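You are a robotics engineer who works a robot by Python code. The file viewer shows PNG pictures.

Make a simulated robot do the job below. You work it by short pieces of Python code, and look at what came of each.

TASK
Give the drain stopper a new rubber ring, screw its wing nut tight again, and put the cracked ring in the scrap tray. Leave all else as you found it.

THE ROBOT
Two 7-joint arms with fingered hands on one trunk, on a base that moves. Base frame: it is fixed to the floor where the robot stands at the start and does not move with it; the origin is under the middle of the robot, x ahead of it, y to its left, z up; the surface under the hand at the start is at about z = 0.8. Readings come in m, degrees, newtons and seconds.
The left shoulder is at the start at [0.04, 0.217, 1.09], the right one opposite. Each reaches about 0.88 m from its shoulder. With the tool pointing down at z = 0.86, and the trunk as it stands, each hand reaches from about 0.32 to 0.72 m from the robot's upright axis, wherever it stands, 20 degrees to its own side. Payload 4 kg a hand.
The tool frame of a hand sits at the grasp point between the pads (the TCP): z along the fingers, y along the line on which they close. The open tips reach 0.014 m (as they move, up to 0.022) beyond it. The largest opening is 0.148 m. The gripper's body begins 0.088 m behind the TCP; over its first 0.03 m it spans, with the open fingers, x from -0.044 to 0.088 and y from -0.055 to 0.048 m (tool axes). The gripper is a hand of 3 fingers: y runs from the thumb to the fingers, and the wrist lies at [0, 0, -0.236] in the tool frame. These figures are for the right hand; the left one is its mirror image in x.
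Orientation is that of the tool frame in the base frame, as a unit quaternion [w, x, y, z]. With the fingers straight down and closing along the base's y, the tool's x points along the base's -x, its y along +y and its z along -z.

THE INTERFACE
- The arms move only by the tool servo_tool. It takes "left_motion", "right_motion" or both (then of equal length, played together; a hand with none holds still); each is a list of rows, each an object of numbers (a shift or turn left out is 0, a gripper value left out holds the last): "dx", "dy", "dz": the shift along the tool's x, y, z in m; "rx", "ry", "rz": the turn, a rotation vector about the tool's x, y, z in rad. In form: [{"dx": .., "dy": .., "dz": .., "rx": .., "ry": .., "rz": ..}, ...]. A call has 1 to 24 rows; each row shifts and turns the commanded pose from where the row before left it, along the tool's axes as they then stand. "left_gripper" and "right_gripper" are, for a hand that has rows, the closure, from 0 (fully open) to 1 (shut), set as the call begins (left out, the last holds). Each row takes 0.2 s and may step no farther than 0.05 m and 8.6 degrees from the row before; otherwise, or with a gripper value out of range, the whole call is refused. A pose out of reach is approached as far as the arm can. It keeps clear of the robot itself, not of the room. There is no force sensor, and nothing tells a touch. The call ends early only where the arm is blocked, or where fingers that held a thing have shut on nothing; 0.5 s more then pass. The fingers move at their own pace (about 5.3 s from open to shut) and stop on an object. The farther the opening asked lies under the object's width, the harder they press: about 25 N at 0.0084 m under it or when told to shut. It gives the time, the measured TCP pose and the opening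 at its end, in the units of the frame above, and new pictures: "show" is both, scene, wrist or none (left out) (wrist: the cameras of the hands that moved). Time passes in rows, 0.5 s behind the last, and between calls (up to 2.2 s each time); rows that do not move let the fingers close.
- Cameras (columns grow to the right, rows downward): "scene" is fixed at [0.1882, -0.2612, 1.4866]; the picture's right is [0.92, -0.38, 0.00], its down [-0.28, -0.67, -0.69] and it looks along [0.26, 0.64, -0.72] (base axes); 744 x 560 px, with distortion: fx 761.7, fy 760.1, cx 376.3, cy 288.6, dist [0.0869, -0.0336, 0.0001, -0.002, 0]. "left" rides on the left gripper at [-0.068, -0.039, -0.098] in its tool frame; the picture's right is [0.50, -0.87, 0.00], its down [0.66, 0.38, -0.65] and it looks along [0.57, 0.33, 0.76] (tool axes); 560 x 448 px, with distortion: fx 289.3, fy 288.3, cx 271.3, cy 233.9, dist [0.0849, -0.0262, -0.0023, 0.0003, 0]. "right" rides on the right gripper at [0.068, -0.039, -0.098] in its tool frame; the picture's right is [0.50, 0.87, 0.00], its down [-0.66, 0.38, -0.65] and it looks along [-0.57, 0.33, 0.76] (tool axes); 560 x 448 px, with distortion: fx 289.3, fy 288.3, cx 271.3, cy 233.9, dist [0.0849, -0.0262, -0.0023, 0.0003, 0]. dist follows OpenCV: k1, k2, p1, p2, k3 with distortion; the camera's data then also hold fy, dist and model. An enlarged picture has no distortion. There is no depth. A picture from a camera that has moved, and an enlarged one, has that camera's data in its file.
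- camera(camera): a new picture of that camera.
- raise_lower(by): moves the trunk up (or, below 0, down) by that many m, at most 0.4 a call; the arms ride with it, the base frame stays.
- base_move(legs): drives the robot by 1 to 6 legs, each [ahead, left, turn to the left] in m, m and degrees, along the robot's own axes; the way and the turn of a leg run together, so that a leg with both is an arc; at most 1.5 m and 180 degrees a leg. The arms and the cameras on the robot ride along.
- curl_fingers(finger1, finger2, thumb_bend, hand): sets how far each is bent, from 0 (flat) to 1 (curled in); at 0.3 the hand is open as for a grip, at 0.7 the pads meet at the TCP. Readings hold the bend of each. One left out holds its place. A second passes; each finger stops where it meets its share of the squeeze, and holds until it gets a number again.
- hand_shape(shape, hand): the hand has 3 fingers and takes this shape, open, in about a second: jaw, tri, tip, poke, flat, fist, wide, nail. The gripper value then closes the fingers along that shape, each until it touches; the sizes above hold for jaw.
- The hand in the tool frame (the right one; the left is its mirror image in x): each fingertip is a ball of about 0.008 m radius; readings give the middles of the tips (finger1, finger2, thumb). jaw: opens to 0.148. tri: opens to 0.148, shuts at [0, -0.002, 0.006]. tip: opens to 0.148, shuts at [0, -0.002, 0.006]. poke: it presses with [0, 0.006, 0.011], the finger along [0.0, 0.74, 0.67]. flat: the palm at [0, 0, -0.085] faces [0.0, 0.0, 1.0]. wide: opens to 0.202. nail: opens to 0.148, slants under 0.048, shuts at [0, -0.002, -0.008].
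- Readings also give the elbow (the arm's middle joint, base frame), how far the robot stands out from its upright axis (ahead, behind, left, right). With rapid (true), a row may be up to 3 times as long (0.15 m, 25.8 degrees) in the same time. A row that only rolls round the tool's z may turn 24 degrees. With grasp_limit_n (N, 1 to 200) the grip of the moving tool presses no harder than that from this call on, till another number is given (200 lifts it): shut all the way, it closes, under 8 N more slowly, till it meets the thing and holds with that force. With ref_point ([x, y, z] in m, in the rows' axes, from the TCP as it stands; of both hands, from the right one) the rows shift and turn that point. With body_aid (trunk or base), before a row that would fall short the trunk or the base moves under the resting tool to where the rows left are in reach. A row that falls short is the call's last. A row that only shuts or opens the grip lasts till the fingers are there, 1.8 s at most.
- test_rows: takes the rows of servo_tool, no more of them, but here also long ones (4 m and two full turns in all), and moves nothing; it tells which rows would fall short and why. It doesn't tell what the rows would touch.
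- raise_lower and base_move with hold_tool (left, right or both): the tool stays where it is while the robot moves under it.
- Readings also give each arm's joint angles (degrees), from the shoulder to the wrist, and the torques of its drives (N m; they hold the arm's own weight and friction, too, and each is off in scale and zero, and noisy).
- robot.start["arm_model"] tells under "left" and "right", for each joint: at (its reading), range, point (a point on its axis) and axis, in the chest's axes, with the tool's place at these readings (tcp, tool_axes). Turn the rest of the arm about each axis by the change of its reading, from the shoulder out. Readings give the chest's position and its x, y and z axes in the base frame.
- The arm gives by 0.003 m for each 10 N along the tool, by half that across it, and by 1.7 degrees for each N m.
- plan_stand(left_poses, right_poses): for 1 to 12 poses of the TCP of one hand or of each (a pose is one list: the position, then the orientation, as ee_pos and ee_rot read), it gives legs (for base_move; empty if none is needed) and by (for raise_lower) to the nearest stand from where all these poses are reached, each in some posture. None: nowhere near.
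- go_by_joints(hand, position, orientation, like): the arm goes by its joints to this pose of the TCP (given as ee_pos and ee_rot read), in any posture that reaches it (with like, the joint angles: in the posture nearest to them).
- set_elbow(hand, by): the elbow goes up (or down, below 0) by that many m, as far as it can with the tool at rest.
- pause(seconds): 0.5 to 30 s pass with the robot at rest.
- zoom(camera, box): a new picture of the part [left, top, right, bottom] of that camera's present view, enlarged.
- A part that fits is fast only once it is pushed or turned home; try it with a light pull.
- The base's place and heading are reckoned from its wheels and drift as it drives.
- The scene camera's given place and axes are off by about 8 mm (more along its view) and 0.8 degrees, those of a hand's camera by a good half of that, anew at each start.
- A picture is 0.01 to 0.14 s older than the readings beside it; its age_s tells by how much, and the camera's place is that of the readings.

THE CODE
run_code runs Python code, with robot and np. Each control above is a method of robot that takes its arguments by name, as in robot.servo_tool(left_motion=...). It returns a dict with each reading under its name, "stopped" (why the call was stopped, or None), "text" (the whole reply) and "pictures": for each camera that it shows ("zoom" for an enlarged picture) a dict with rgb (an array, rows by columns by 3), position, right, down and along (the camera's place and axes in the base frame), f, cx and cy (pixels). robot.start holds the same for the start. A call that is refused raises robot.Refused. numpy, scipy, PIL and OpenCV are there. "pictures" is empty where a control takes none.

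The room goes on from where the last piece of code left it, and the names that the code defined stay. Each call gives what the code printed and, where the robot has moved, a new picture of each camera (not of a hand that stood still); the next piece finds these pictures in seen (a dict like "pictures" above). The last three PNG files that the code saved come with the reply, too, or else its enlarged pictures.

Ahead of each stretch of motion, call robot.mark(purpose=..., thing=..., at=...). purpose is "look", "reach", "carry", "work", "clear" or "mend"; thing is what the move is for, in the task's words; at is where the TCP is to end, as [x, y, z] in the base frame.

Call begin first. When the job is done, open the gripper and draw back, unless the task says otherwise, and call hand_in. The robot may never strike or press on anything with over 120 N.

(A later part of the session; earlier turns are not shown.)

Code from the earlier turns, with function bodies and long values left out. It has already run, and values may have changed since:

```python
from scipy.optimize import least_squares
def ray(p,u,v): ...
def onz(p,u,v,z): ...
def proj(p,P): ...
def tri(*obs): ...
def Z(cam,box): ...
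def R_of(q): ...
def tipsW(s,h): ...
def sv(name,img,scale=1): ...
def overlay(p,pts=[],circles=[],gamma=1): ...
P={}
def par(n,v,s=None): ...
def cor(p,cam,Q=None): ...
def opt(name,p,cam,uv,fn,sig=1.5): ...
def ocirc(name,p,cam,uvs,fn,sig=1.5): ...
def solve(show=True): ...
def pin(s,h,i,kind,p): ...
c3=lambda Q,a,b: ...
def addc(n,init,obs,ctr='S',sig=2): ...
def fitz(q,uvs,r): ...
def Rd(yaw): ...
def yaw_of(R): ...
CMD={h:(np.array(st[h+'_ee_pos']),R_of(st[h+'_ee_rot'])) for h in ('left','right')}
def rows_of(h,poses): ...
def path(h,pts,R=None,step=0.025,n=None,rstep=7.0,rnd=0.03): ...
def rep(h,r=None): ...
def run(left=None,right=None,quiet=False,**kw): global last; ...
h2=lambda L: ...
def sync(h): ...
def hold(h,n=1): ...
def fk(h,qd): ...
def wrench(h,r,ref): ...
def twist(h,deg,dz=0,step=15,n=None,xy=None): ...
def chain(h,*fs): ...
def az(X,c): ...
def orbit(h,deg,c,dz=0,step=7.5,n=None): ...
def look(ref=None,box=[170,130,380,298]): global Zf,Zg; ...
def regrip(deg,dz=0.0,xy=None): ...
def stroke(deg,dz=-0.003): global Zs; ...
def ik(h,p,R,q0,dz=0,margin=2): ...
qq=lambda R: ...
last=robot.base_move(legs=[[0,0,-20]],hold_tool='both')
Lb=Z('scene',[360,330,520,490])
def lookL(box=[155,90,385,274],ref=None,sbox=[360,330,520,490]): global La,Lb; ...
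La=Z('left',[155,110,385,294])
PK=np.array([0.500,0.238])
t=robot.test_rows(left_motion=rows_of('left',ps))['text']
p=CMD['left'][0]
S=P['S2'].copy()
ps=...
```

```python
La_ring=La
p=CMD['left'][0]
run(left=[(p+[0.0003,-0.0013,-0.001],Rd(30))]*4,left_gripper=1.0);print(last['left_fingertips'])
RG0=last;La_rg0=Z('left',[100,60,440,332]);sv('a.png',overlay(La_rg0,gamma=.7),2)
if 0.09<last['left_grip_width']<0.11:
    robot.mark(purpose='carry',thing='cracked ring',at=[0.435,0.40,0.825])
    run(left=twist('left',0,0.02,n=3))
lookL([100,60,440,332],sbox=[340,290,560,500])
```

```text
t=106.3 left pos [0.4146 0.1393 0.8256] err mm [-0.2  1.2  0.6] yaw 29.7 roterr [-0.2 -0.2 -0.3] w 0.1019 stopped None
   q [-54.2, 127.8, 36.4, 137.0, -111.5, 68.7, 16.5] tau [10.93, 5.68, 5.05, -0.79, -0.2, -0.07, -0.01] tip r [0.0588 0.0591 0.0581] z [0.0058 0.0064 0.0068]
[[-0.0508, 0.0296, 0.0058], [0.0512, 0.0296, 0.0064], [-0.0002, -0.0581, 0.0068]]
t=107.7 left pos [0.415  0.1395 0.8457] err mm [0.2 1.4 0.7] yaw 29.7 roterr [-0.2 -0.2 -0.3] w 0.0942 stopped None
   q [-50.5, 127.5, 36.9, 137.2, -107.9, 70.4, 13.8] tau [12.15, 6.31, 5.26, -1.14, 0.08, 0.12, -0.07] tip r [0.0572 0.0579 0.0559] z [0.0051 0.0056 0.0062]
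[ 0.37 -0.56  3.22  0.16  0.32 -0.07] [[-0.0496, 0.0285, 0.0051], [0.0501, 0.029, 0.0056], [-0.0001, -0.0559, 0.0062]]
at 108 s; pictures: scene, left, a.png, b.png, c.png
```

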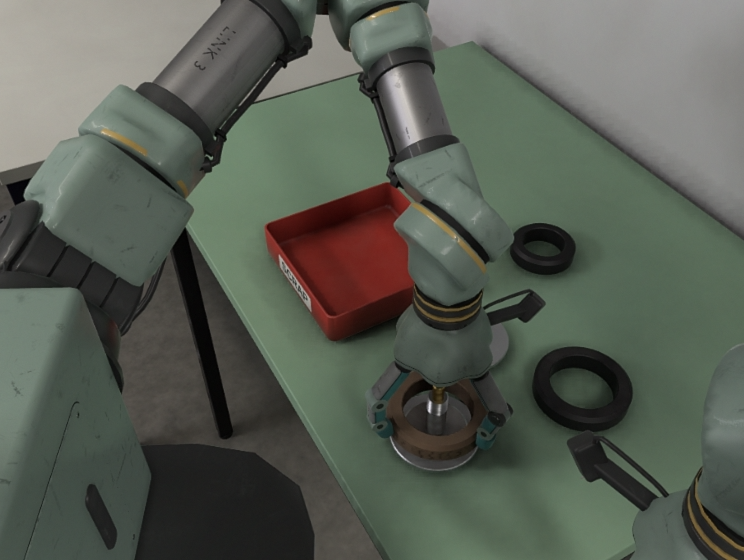

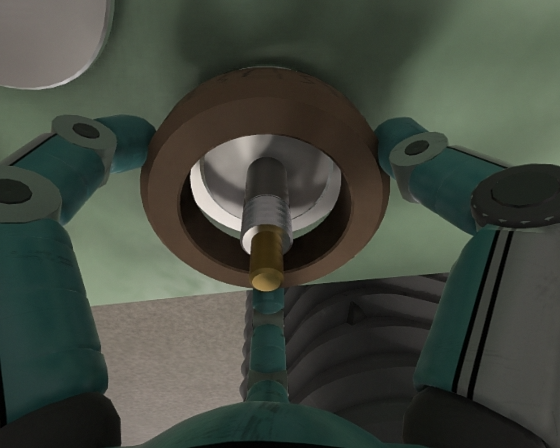

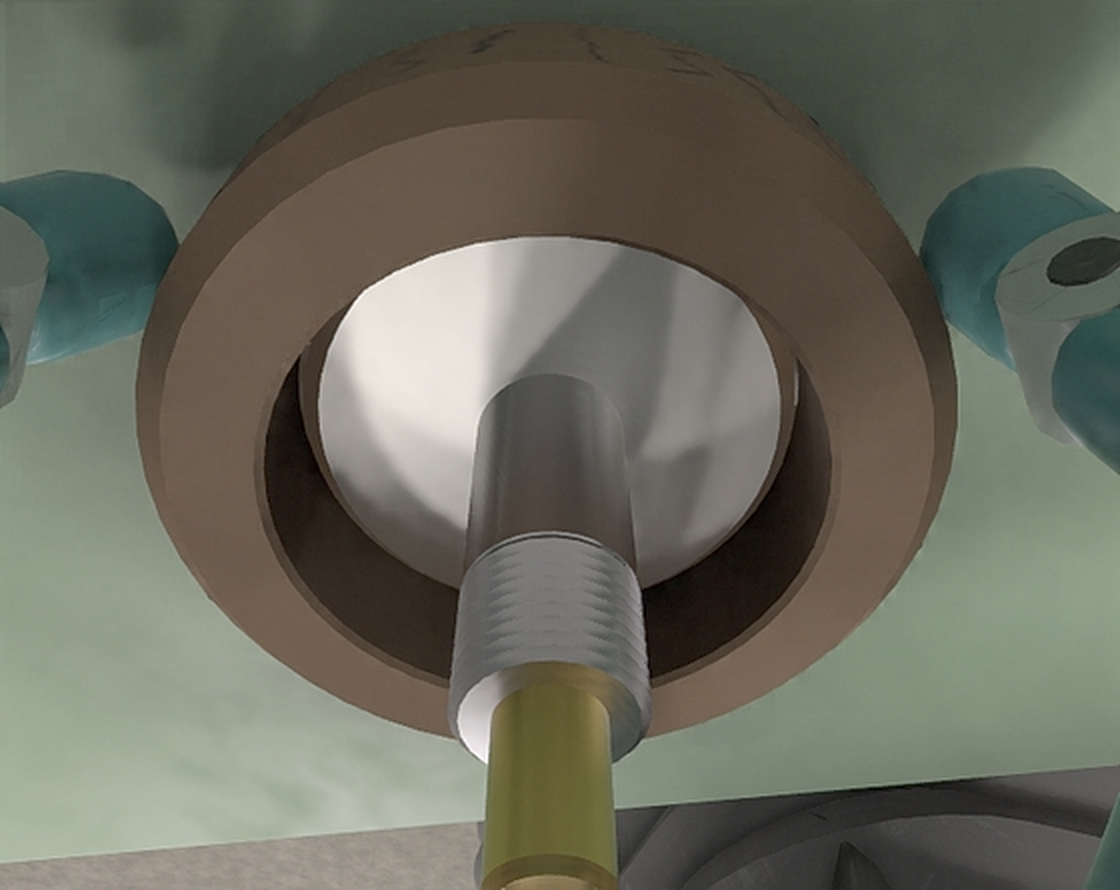

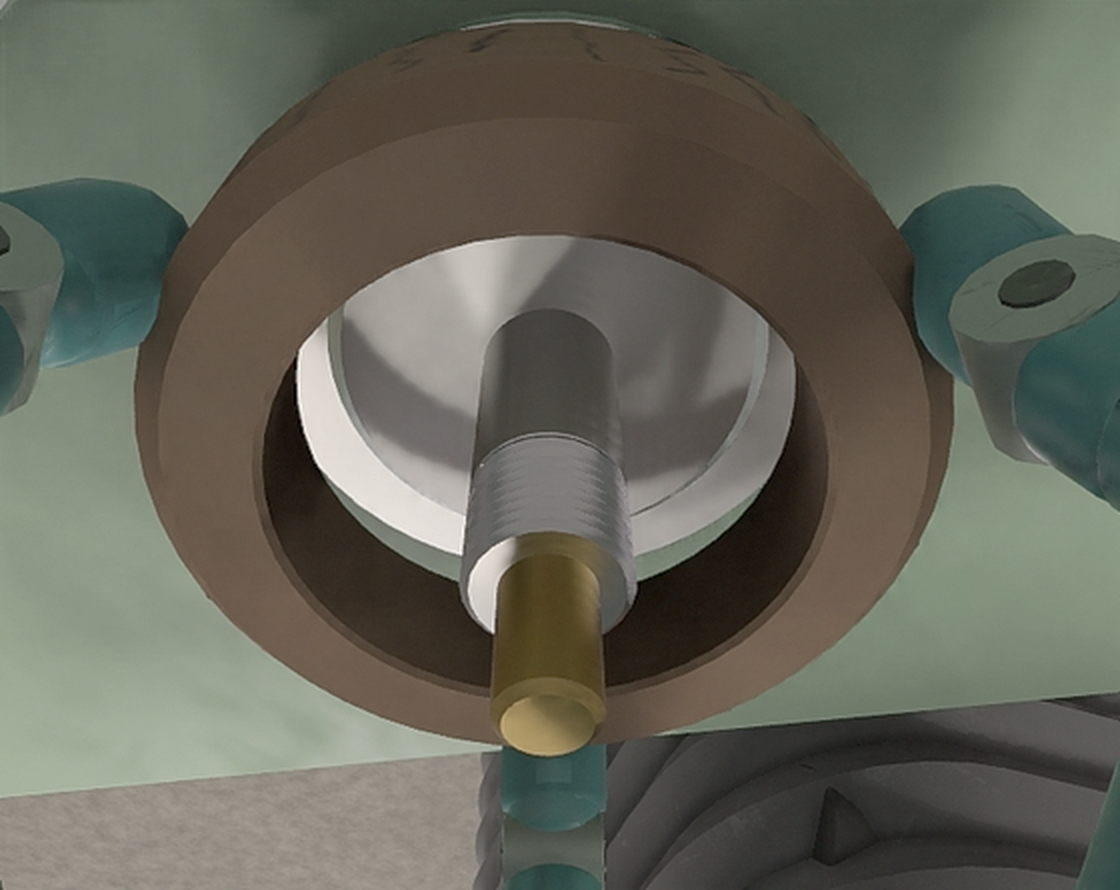

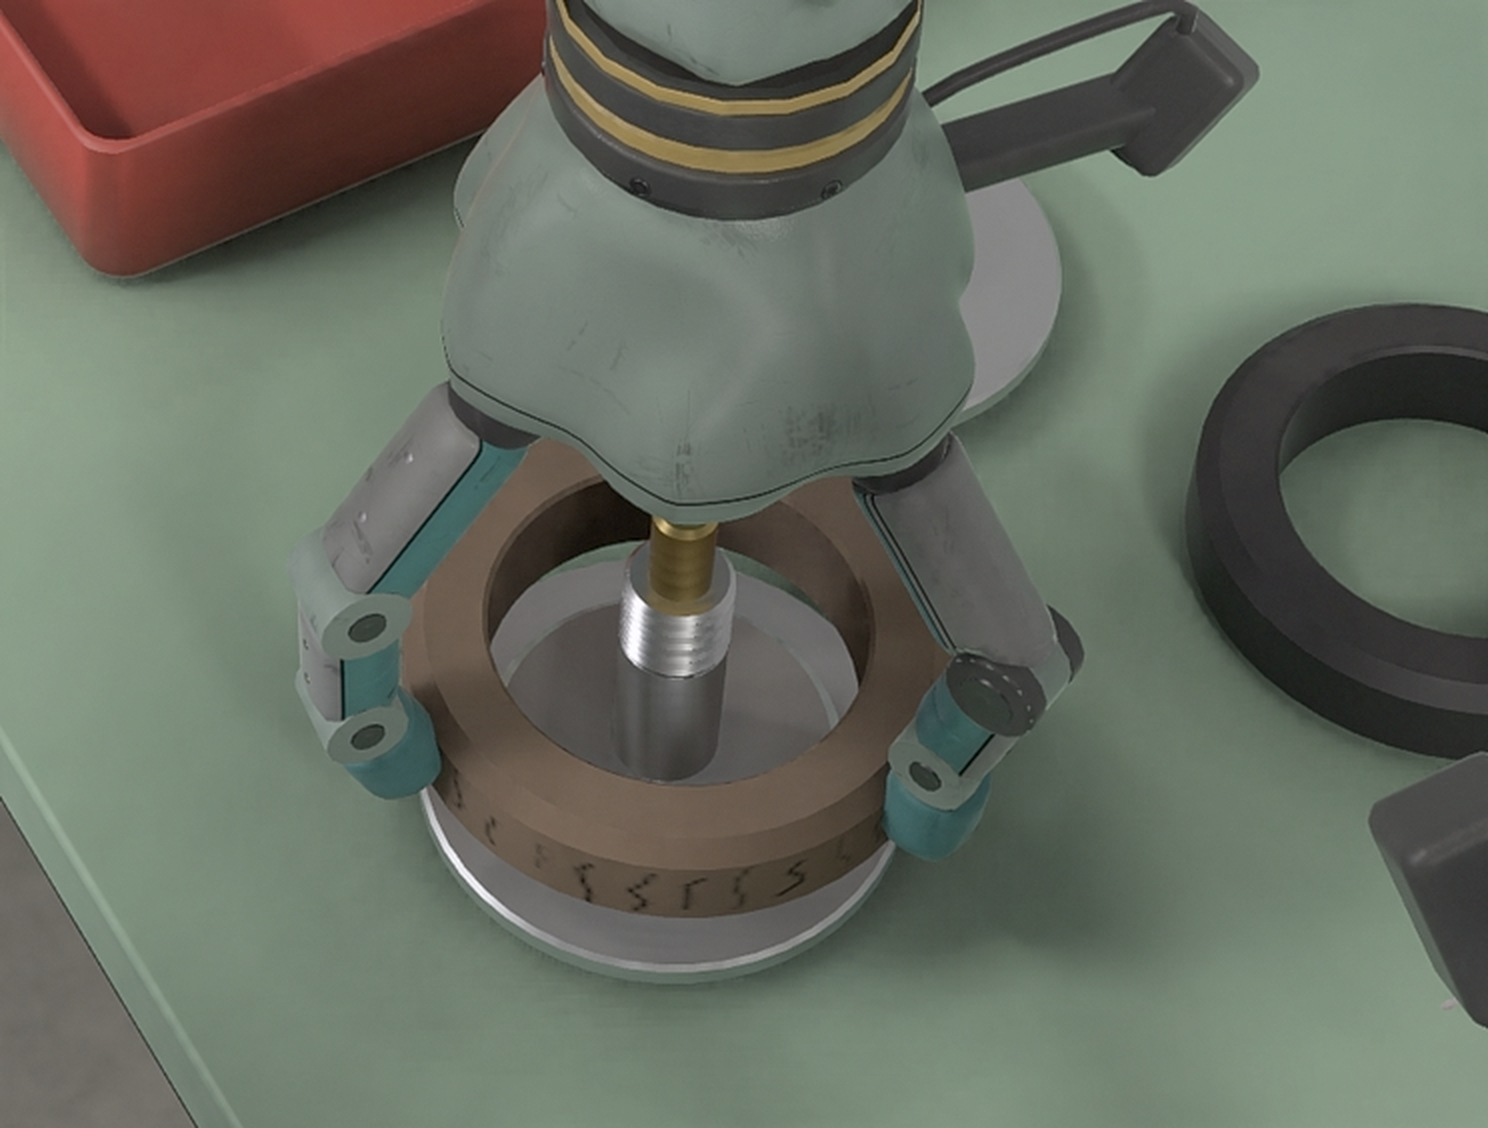

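```python
RG1=last;La_rg1=La
CMD['left']=(CMD['left'][0]+[0,0.0012,0.0006],Rd(30))
p=CMD['left'][0];TC=np.mean([P[k] for k in ('t1','t2','t3','t4')],0)+[0.006,0.003];print(TC)
ps=chain('left',lambda:path('left',[[p[0],p[1],0.928],[*TC,0.90],[*TC,0.835]],step=0.028,rnd=0.025),lambda:twist('left',0,-0.013,n=3))
t=robot.test_rows(left_motion=rows_of('left',ps))['text'];print(t)
if t.startswith('every'): run(left=ps)
lookL([100,40,440,312],sbox=[250,160,520,380])
```

```text
[0.4414 0.4038]
every row is in reach
left fingertips at the last pose, as now bent (base frame): [[0.472, 0.452, 0.815], [0.387, 0.403, 0.815], [0.471, 0.354, 0.816]]
t=112.4 left pos [0.444  0.4039 0.8228] err mm [2.6 0.1 0.8] yaw 29.7 roterr [-0.2 -0.2 -0.3] w 0.0941 stopped None
   q [30.7, 105.7, -50.2, 117.7, -108.7, 79.3, -46.1] tau [2.42, 12.02, 5.43, -1.25, 0.1, 0.03, -0.08] tip r [0.0572 0.0579 0.0549] z [0.0051 0.0056 0.0063]
[-6.62  3.56  2.44 -0.68 -1.03 -0.12] [[-0.0496, 0.0285, 0.0051], [0.0501, 0.029, 0.0056], [-0.0006, -0.0549, 0.0063]]
at 112 s; pictures: scene, left, b.png, c.png
```

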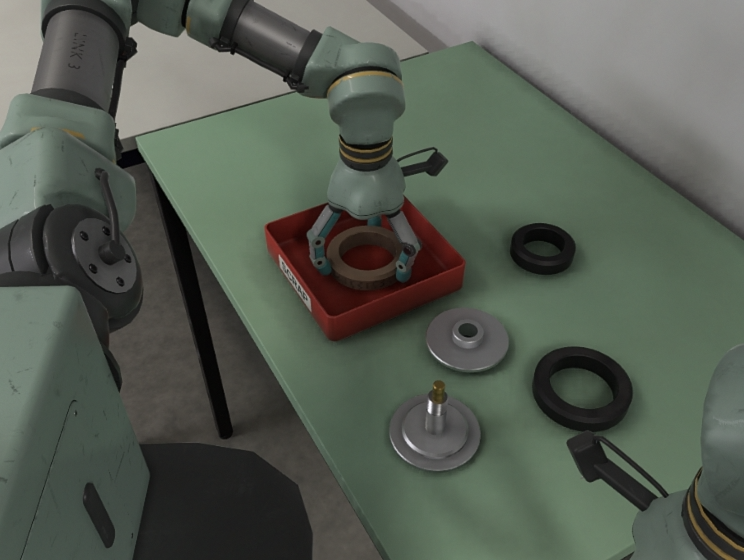

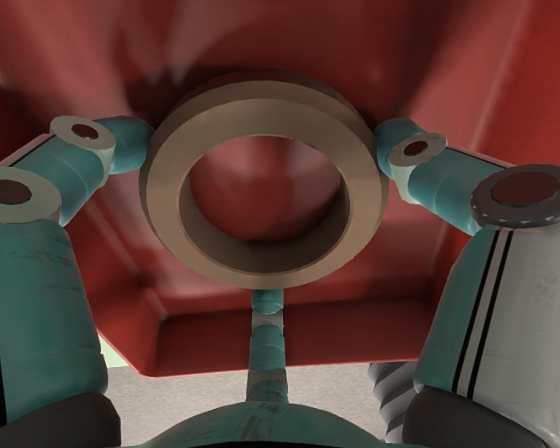

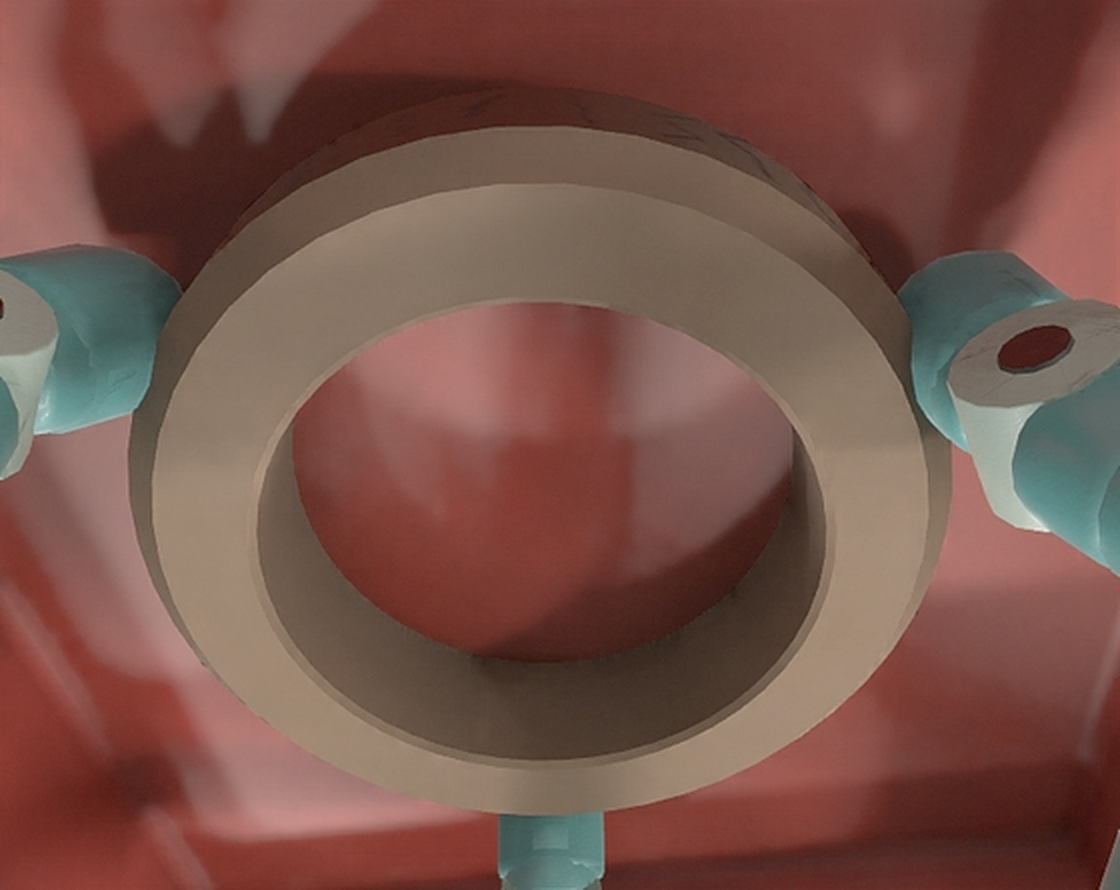

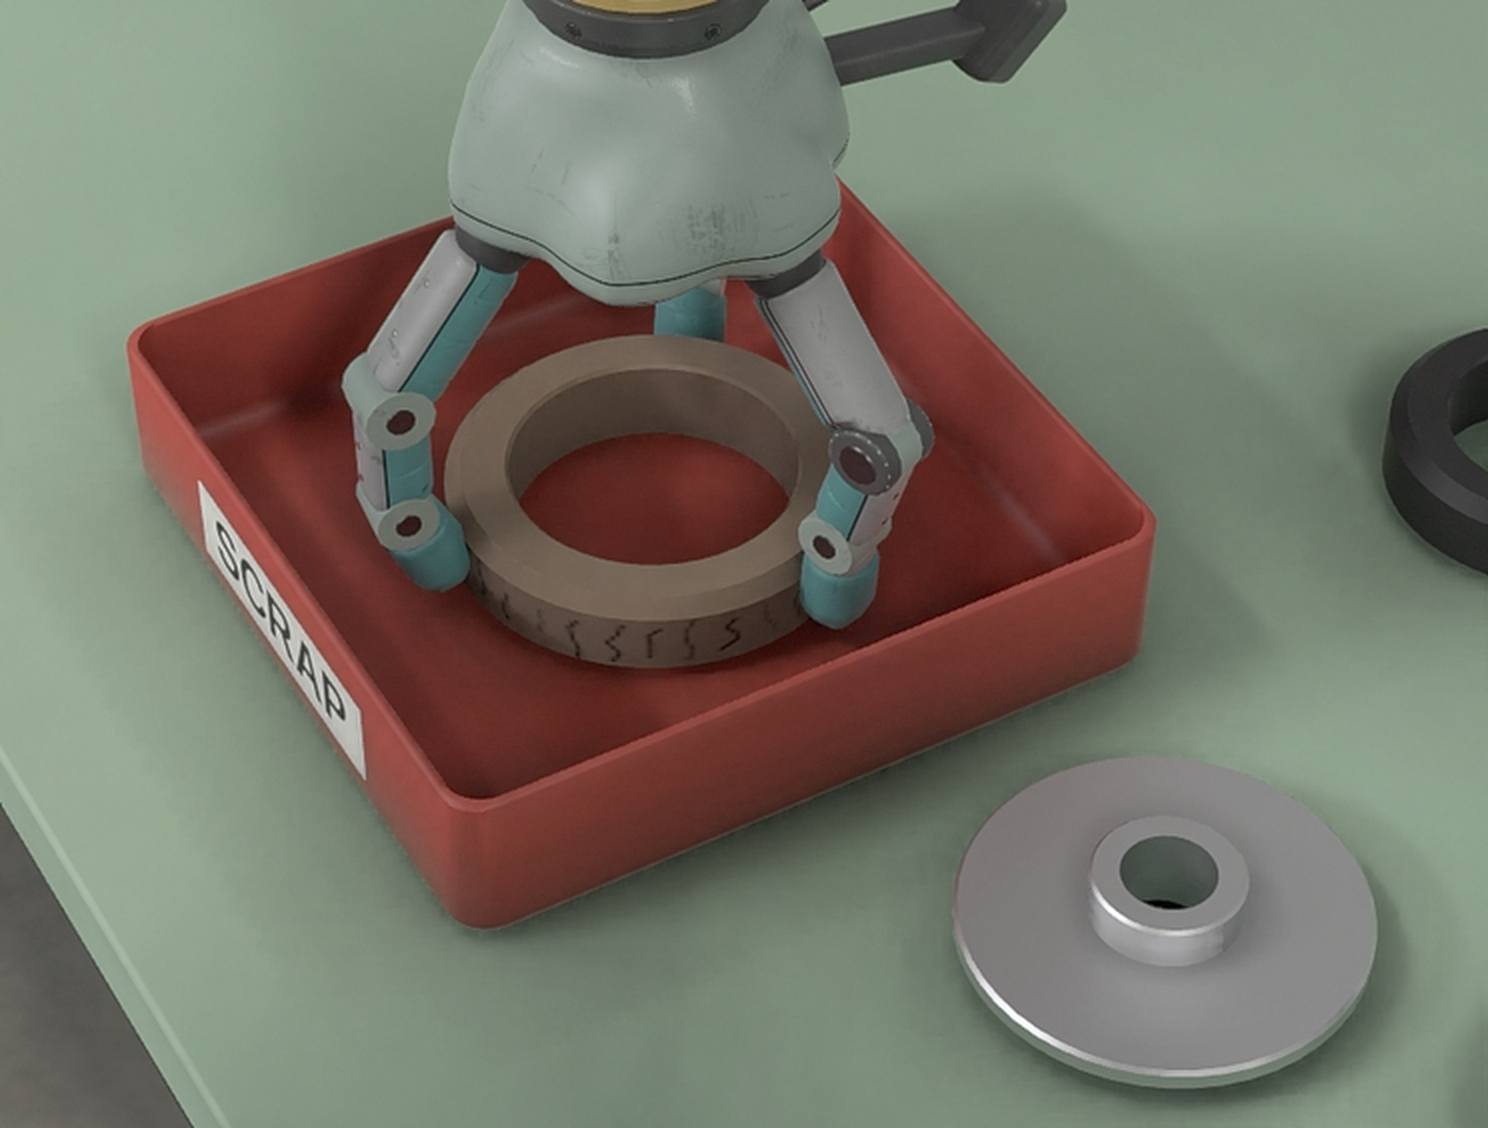

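```python
robot.mark(purpose='clear',thing='cracked ring',at=[0.441,0.404,0.82])
run(left=twist('left',0,-0.002,n=1)*3,left_gripper=0.19)
NB=P['bg']+[0.0008,0.0002];p=CMD['left'][0]
ps=path('left',[[p[0],p[1],0.895],[*NB,0.885],[*NB,0.86]],step=0.028,rnd=0.03)
print(robot.test_rows(left_motion=rows_of('left',ps+[(np.array([*NB,0.82]),Rd(30))]))['text'])
q0=ik('left',np.array([p[0],p[1],0.92]),Rd(30),np.array(last['left_joint angles']))[0]
q1=ik('left',np.array([*NB,0.92]),Rd(30),np.array([100,40,-110,90,-100,85,-30.]))[0];print(q0,q1)
Ca=np.array(last['chest axes']).T
for t in np.linspace(0,1,9):
    a,b,_,_=fk('left',q0+(q1-q0)*t);print(np.array(last['chest position'])+Ca@a,(Ca@b)[:,2])
Bz=Z('scene',[375,370,500,480]);sv('a.png',overlay(cor(Bz,'scene'),[[*S,0.8847]],gamma=.7),2)
```

```text
t=113.7 left pos [0.4442 0.4027 0.8193] err mm [ 2.8 -1.1 -0.7] yaw 29.7 roterr [-0.2 -0.2 -0.3] w 0.1181 stopped None
   q [30.5, 105.4, -50.5, 117.7, -109.0, 78.9, -45.7] tau [3.25, 13.61, 5.52, -1.03, -0.13, -0.07, -0.01] tip r [0.0684 0.0677 0.0678] z [0.0054 0.006  0.0062]
every row is in reach
left fingertips at the last pose, as now bent (base frame): [[0.618, 0.183, 0.814], [0.515, 0.125, 0.814], [0.617, 0.065, 0.815]]
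[  29.  112.  -36.  116. -102.   92.  -55.] [ 115.   50. -116.   96. -105.   99.  -29.]
[0.4424 0.4034 0.9183] [ 0.0034 -0.0048 -1.    ]
[0.4501 0.3785 0.8828] [-0.0226 -0.1365 -0.9904]
[0.4639 0.3399 0.8551] [-0.0571 -0.2395 -0.9692]
[0.4811 0.2932 0.8384] [-0.0969 -0.303  -0.9481]
[0.4996 0.2447 0.8337] [-0.1334 -0.3215 -0.9375]
[0.5182 0.1998 0.8402] [-0.1536 -0.2946 -0.9432]
[0.5374 0.1631 0.8568] [-0.144  -0.2269 -0.9632]
[0.5583 0.1376 0.8834] [-0.0946 -0.1263 -0.9875]
[0.5813 0.1248 0.9213] [-0.0035 -0.0018 -1.    ]
at 114 s; pictures: scene, left, a.png
```

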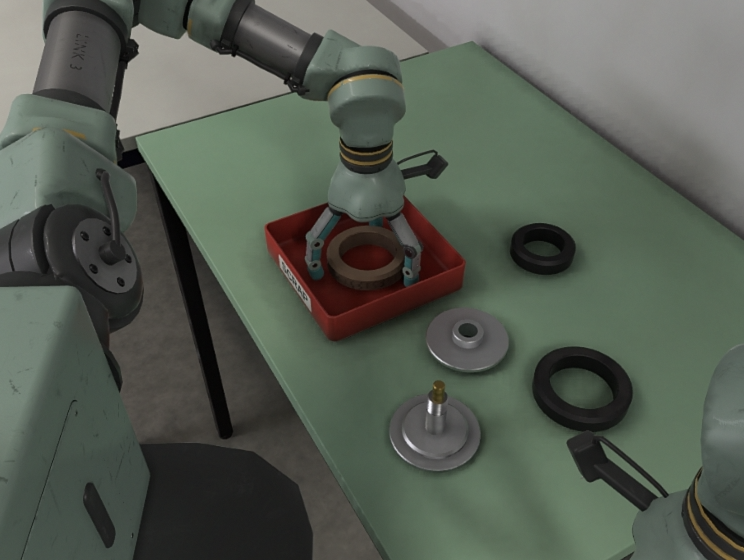

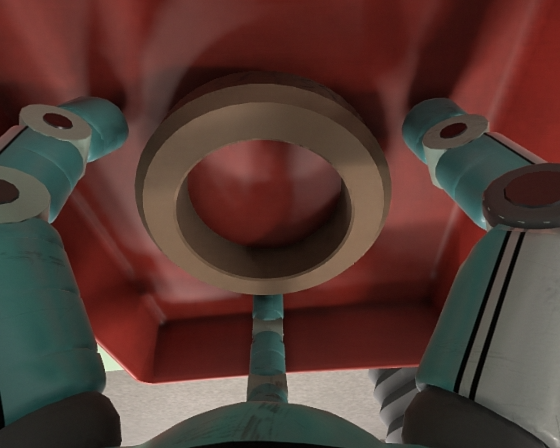

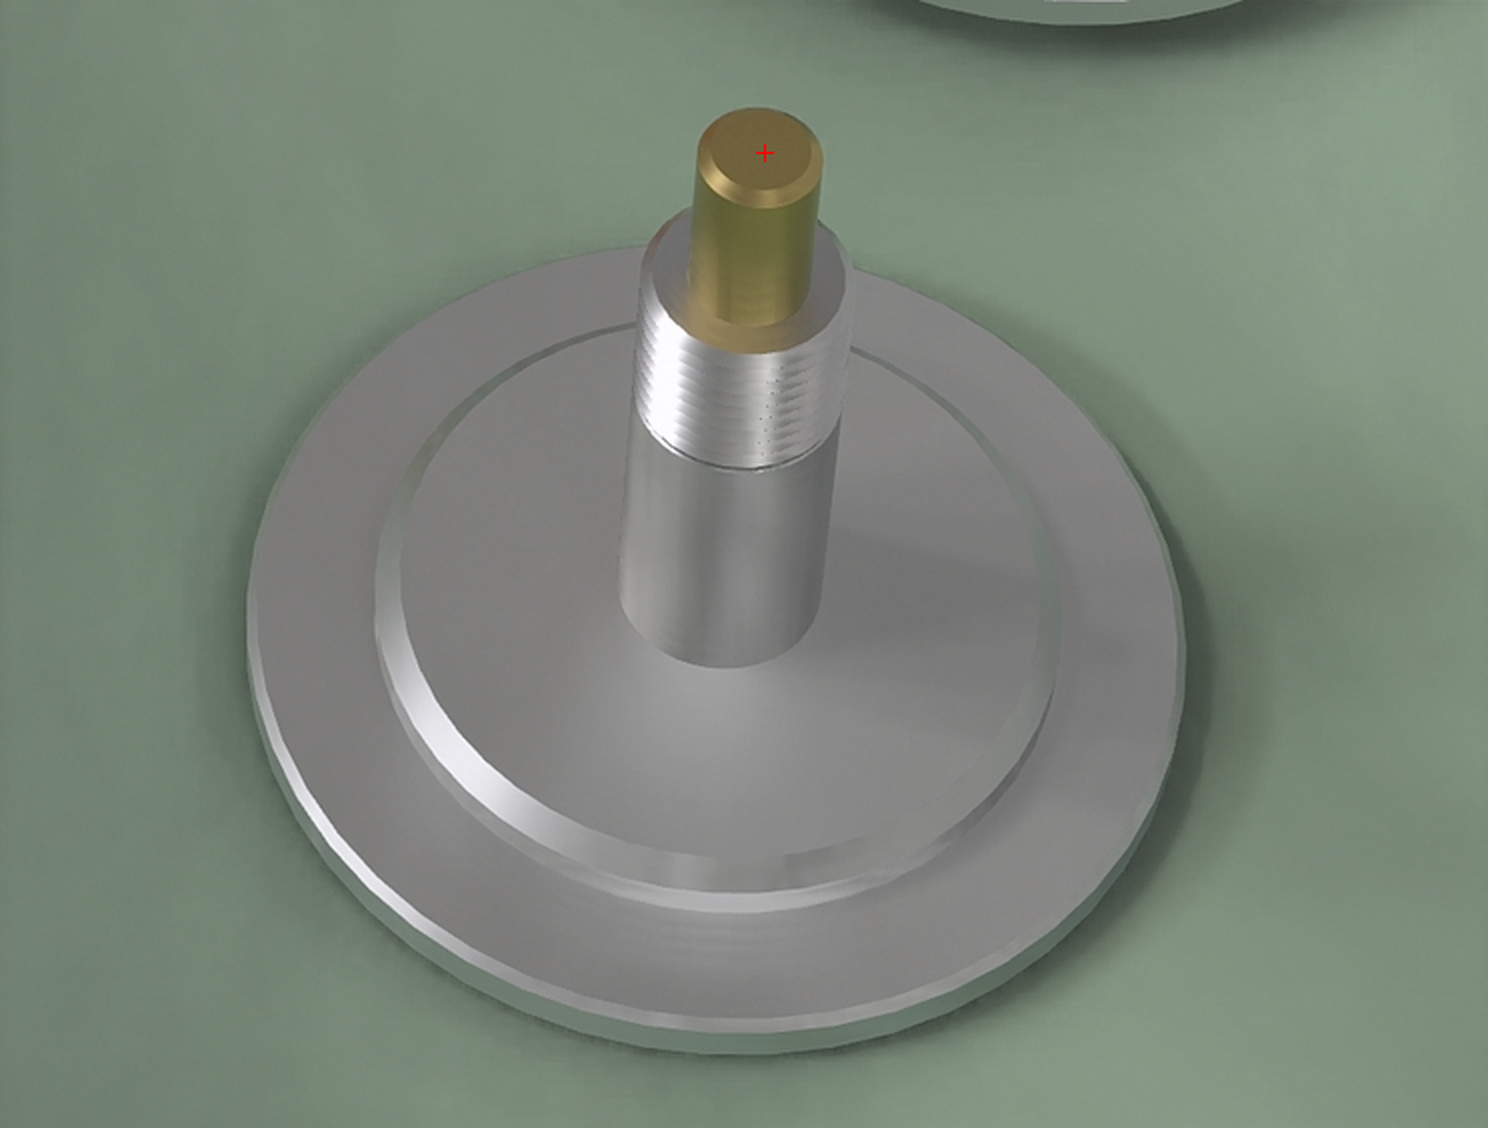

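```python
robot.mark(purpose='reach',thing='new rubber ring',at=[float(NB[0]),float(NB[1]),0.82])
run(left=ps)
La=Z('left',[120,30,420,270]);Lb=Z('scene',[480,290,690,460])
cs=[([*NB,P[n][0]],P[n][1]) for n in ('bgi','bgo')]+[([*NB,P['tz'][0]],P['bgb'][0])]
sv('a.png',overlay(cor(La,'left'),[],cs,gamma=.5),2);sv('b.png',overlay(cor(Lb,'scene'),tipsW(last,'left'),cs,gamma=.7))
```

```text
t=117.6 left pos [0.5831 0.1248 0.8609] err mm [-0.4 -1.   0.9] yaw 29.5 roterr [-0.1 -0.  -0.5] w 0.1182 stopped None
   q [76.3, 51.6, -67.6, 98.8, -142.9, 128.2, -41.5] tau [14.91, 3.24, 6.89, 0.58, -0.11, -0.03, 0.02] tip r [0.0684 0.0677 0.0678] z [0.0054 0.006  0.0062]
at 118 s; pictures: scene, left, a.png, b.png
```

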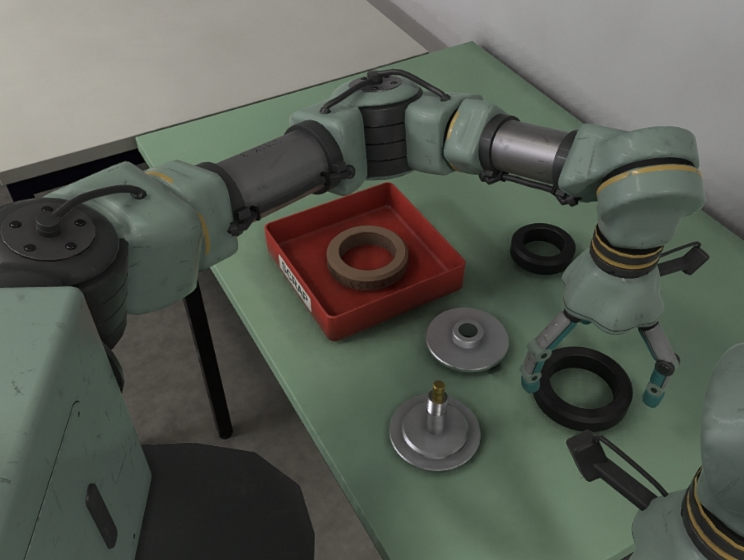

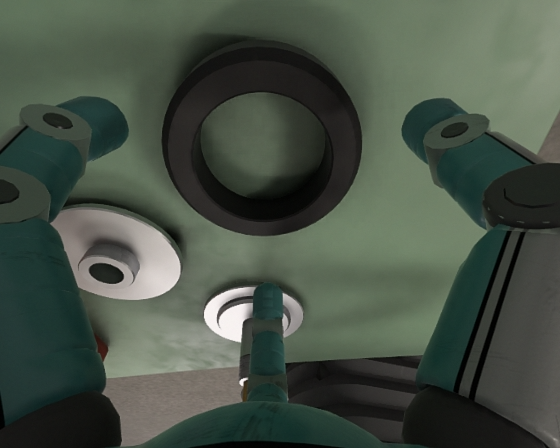

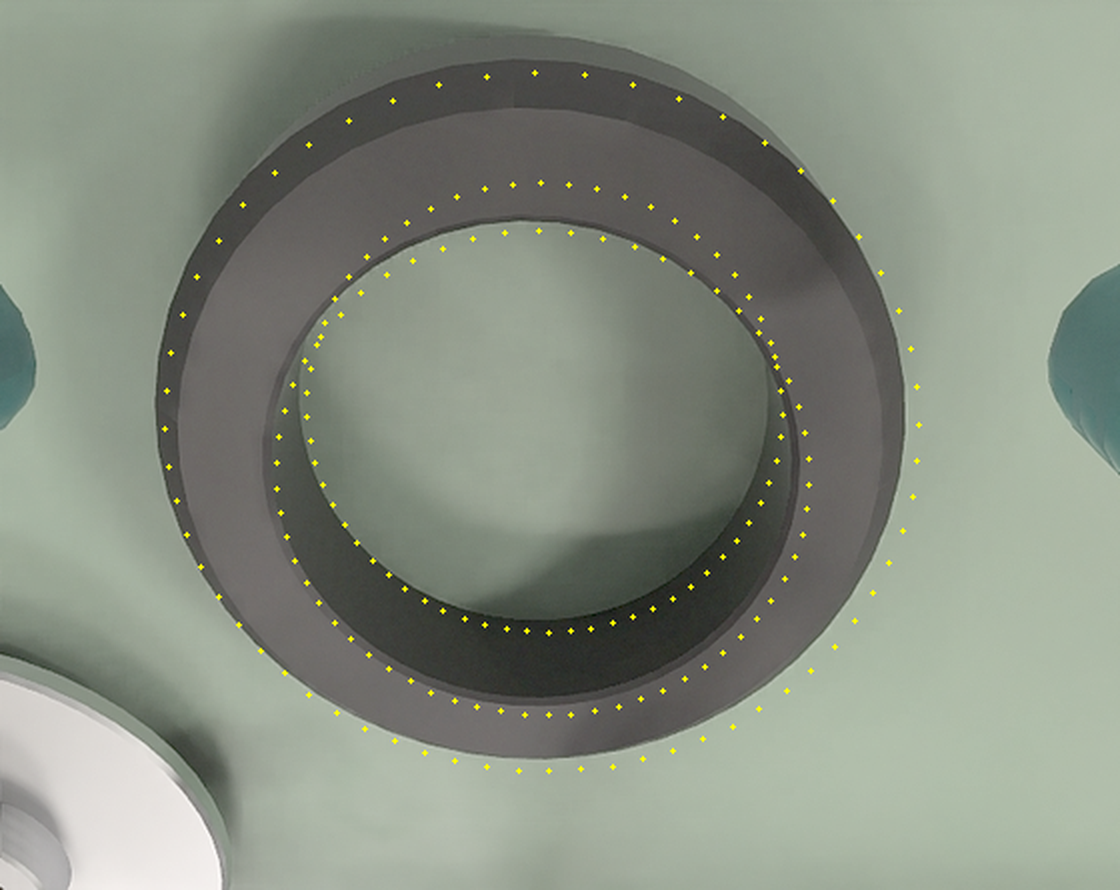

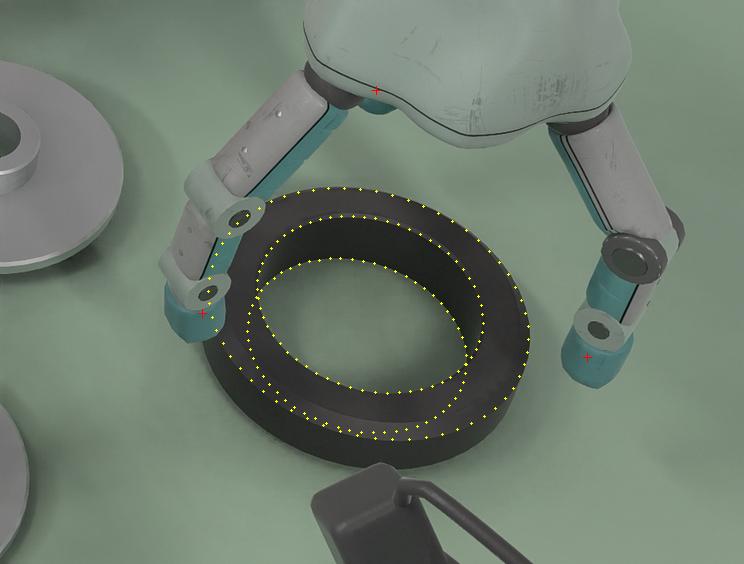

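```python
def fitc(q,uvs,z=None,r=None,z0=0.83):
    def f(x):
        zz=z if z is not None else x[2];rr=r if r is not None else x[2]
        return [np.linalg.norm(onz(q,u,v,zz)[:2]-x[:2])-rr for u,v in uvs]
    c0=np.mean([onz(q,u,v,z or z0) for u,v in uvs],0)
    s=least_squares(f,[c0[0],c0[1],z0 if z is None else 0.03],xtol=1e-12,ftol=1e-12,gtol=1e-14);return s.x,round(float(abs(s.fun).max()),5)
q=cor(La,'left');uv=h2([(156,400),(215,215),(360,95),(520,60),(700,98),(840,215),(904,400)])
print(fitc(q,uv,r=0.0513),fitc(q,uv,z=0.8215))
print('old',fitc(cor(La_rg0,'left'),h2([(136,400),(200,220),(370,95),(540,61),(720,97),(890,215),(957,400)]),r=0.0513))
c=fitc(q,uv,r=0.0513)[0];print(last['left_elbow'])
sync('left')
run(left=path('left',[[c[0],c[1],0.8195]],step=0.014));print(last['left_elbow'])
GL1=last
run(left=hold('left'),left_gripper=1.0)
lookL([100,60,440,332],GL1,sbox=[480,290,690,460])
```

```text
(array([0.5844, 0.1273, 0.8206]), 0.00012) (array([0.5849, 0.1273, 0.051 ]), 0.00012)
old (array([0.4159, 0.1394, 0.8276]), 0.00017)
[0.435, 0.3588, 1.0413]
t=119.1 left pos [0.5851 0.1267 0.8188] err mm [ 0.7 -0.6 -0.7] yaw 29.7 roterr [-0.2 -0.1 -0.3] w 0.1182 stopped None
   q [70.8, 51.6, -67.0, 97.9, -143.5, 122.6, -39.7] tau [14.17, 3.61, 6.7, 0.33, -0.06, -0.05, 0.03] tip r [0.0684 0.0677 0.0678] z [0.0054 0.006  0.0062]
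[0.4283, 0.3607, 1.0186]
t=121.2 left pos [0.5849 0.1268 0.8189] err mm [ 0.5 -0.5 -0.6] yaw 29.7 roterr [-0.2 -0.1 -0.3] w 0.0952 stopped None
   q [70.8, 51.6, -67.0, 98.0, -143.5, 122.7, -39.6] tau [15.0, 3.46, 6.93, 0.51, -0.06, 0.06, -0.03] tip r [0.0551 0.0561 0.056 ] z [0.0056 0.0055 0.0056]
[-0.43 -0.05  1.77  0.14  0.04 -0.06] [[-0.0482, 0.0267, 0.0056], [0.049, 0.0274, 0.0055], [0.0005, -0.056, 0.0056]]
at 121 s; pictures: scene, left, b.png, c.png
```

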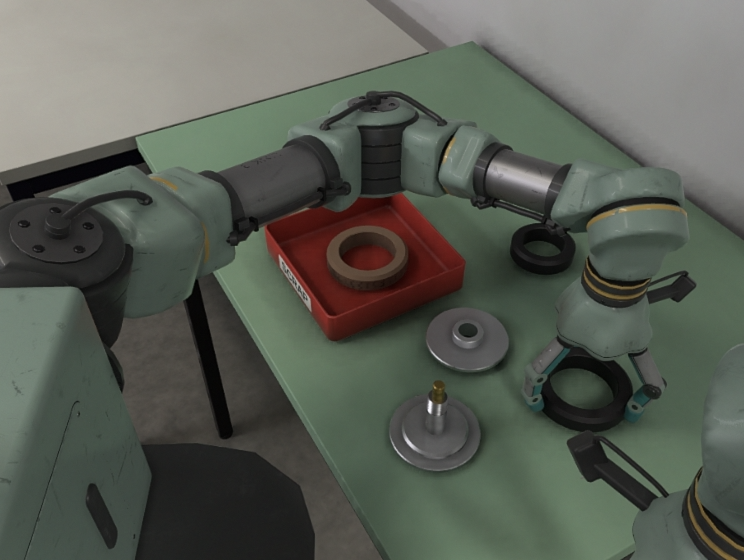

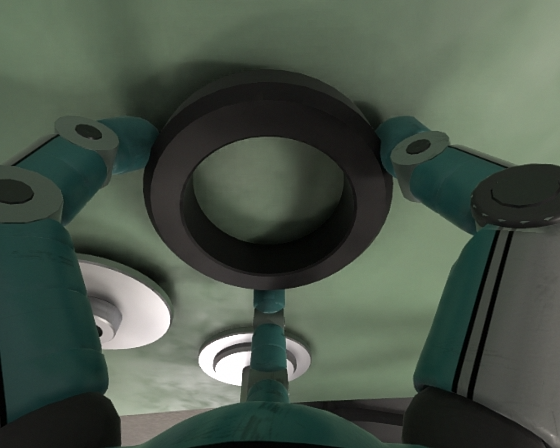

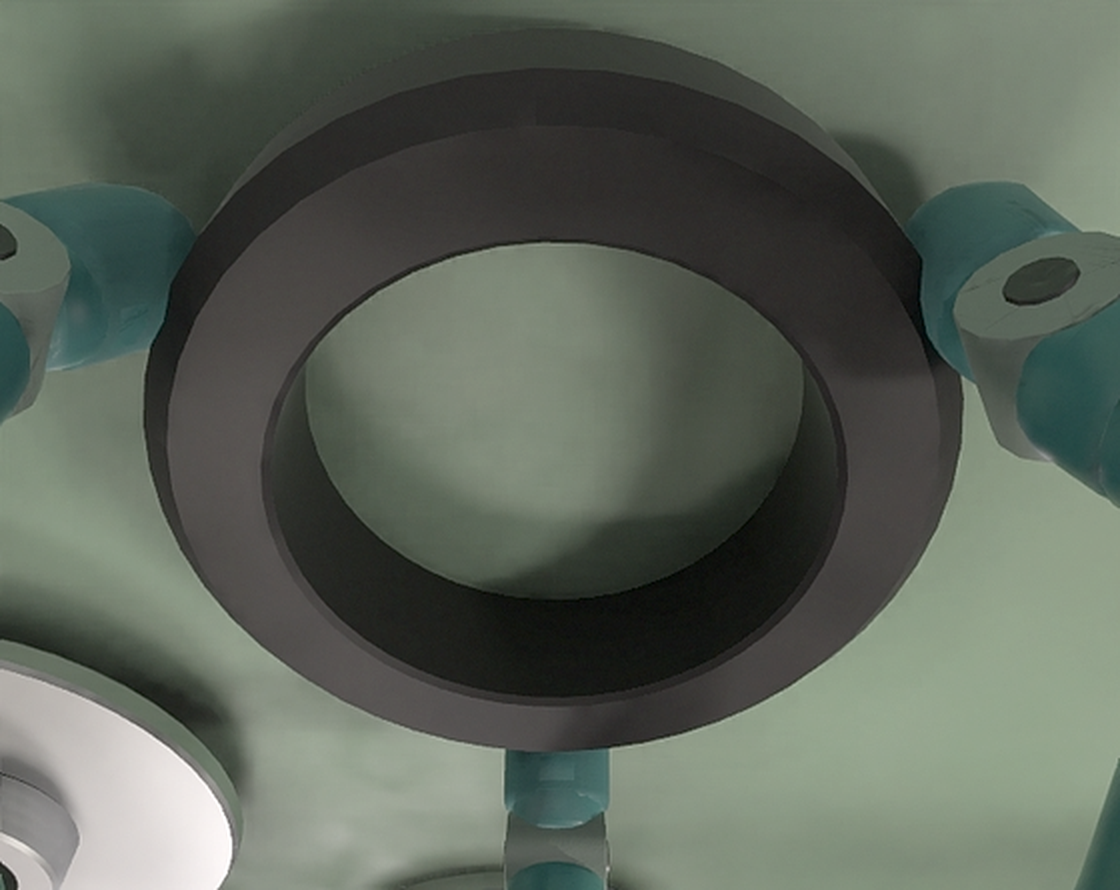

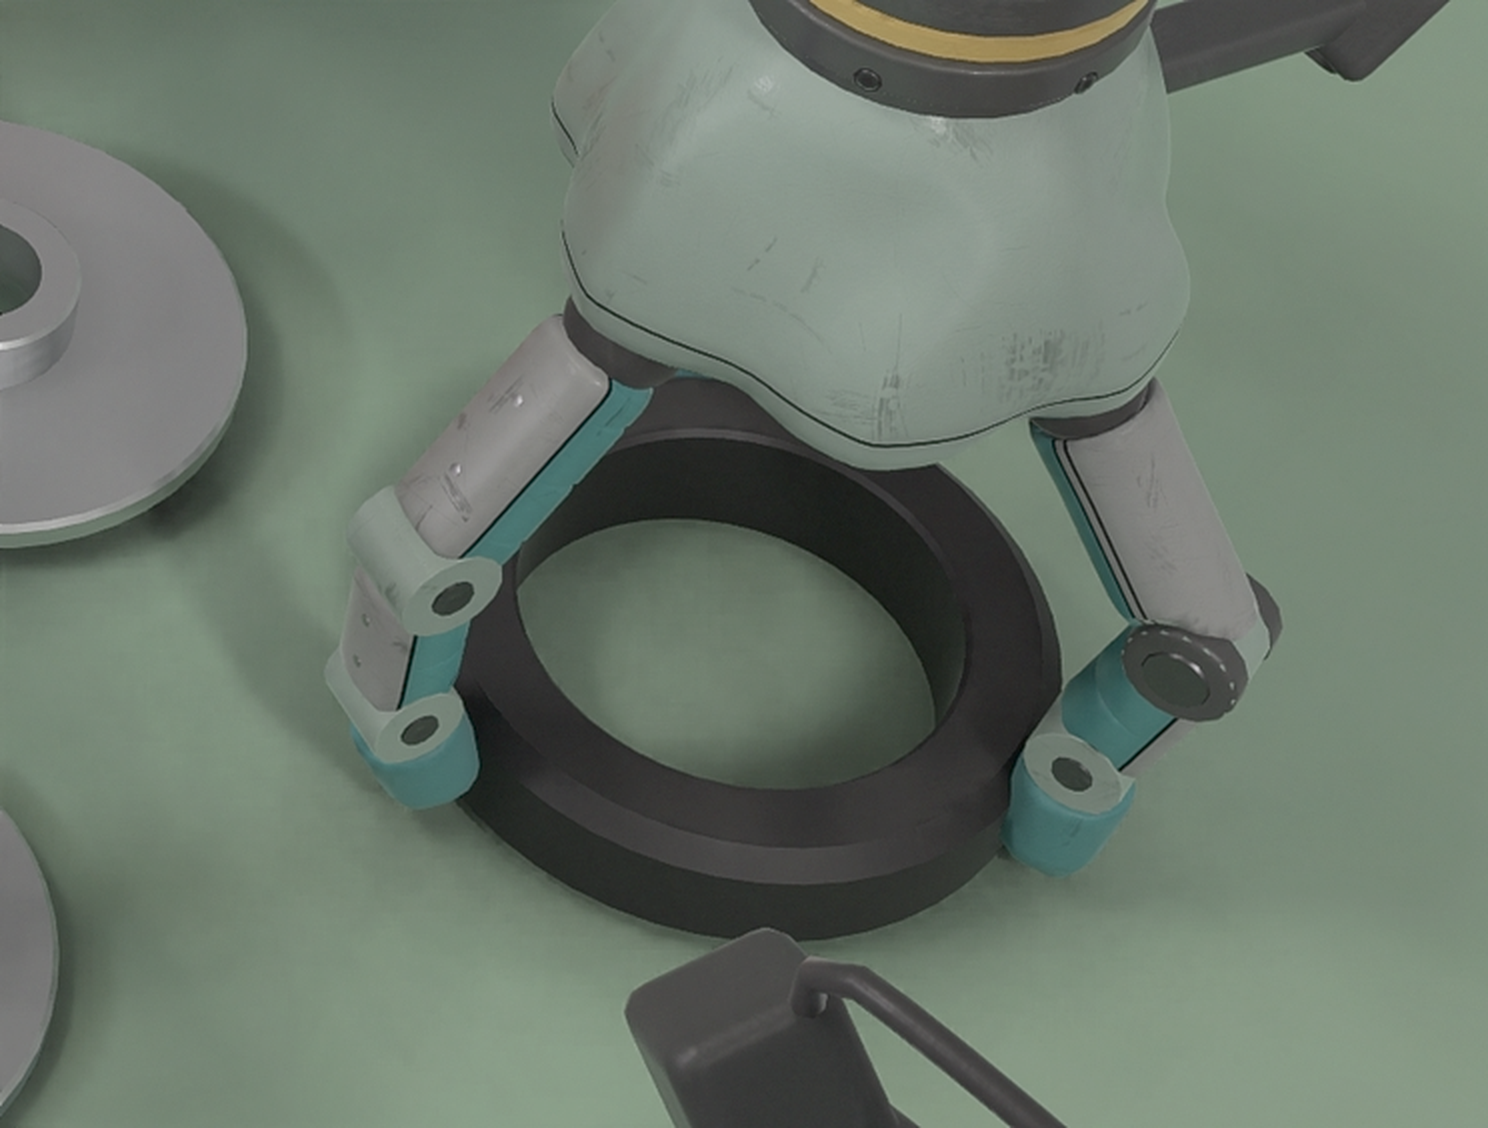

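```python
p=CMD['left'][0]
ps=path('left',[[p[0]-0.005,p[1],0.925],[0.415,0.1395,0.925],[0.415,0.1395,0.8457]],step=0.024,rnd=0.025)
t=robot.test_rows(left_motion=rows_of('left',ps+[(np.array([0.415,0.1395,0.822]),Rd(30))]))['text'];print(t)
robot.mark(purpose='carry',thing='new rubber ring',at=[0.4146,0.1395,0.825])
if t.startswith('every'): run(left=ps)
print(last['left_elbow'])
lookL([100,60,440,332],GL1,sbox=[340,290,560,500]);GL2=last
```

```text
every row is in reach
left fingertips at the last pose, as now bent (base frame): [[0.444, 0.187, 0.815], [0.36, 0.139, 0.814], [0.443, 0.091, 0.815]]
t=124.9 left pos [0.4154 0.1418 0.8448] err mm [ 0.4  2.3 -0.9] yaw 29.7 roterr [-0.2 -0.1 -0.3] w 0.0952 stopped None
   q [66.8, 61.5, -62.6, 137.4, -138.8, 128.3, -13.3] tau [10.49, 4.51, 5.61, 0.09, -0.06, -0.08, 0.0] tip r [0.0551 0.0561 0.056 ] z [0.0056 0.0059 0.0056]
[0.3932, 0.4117, 1.0237]
[-0.15  1.66 -8.   -0.33 -0.07 -0.03] [[-0.0482, 0.0267, 0.0056], [0.0489, 0.0275, 0.0059], [0.0005, -0.056, 0.0056]]
at 125 s; pictures: scene, left, b.png, c.png
```

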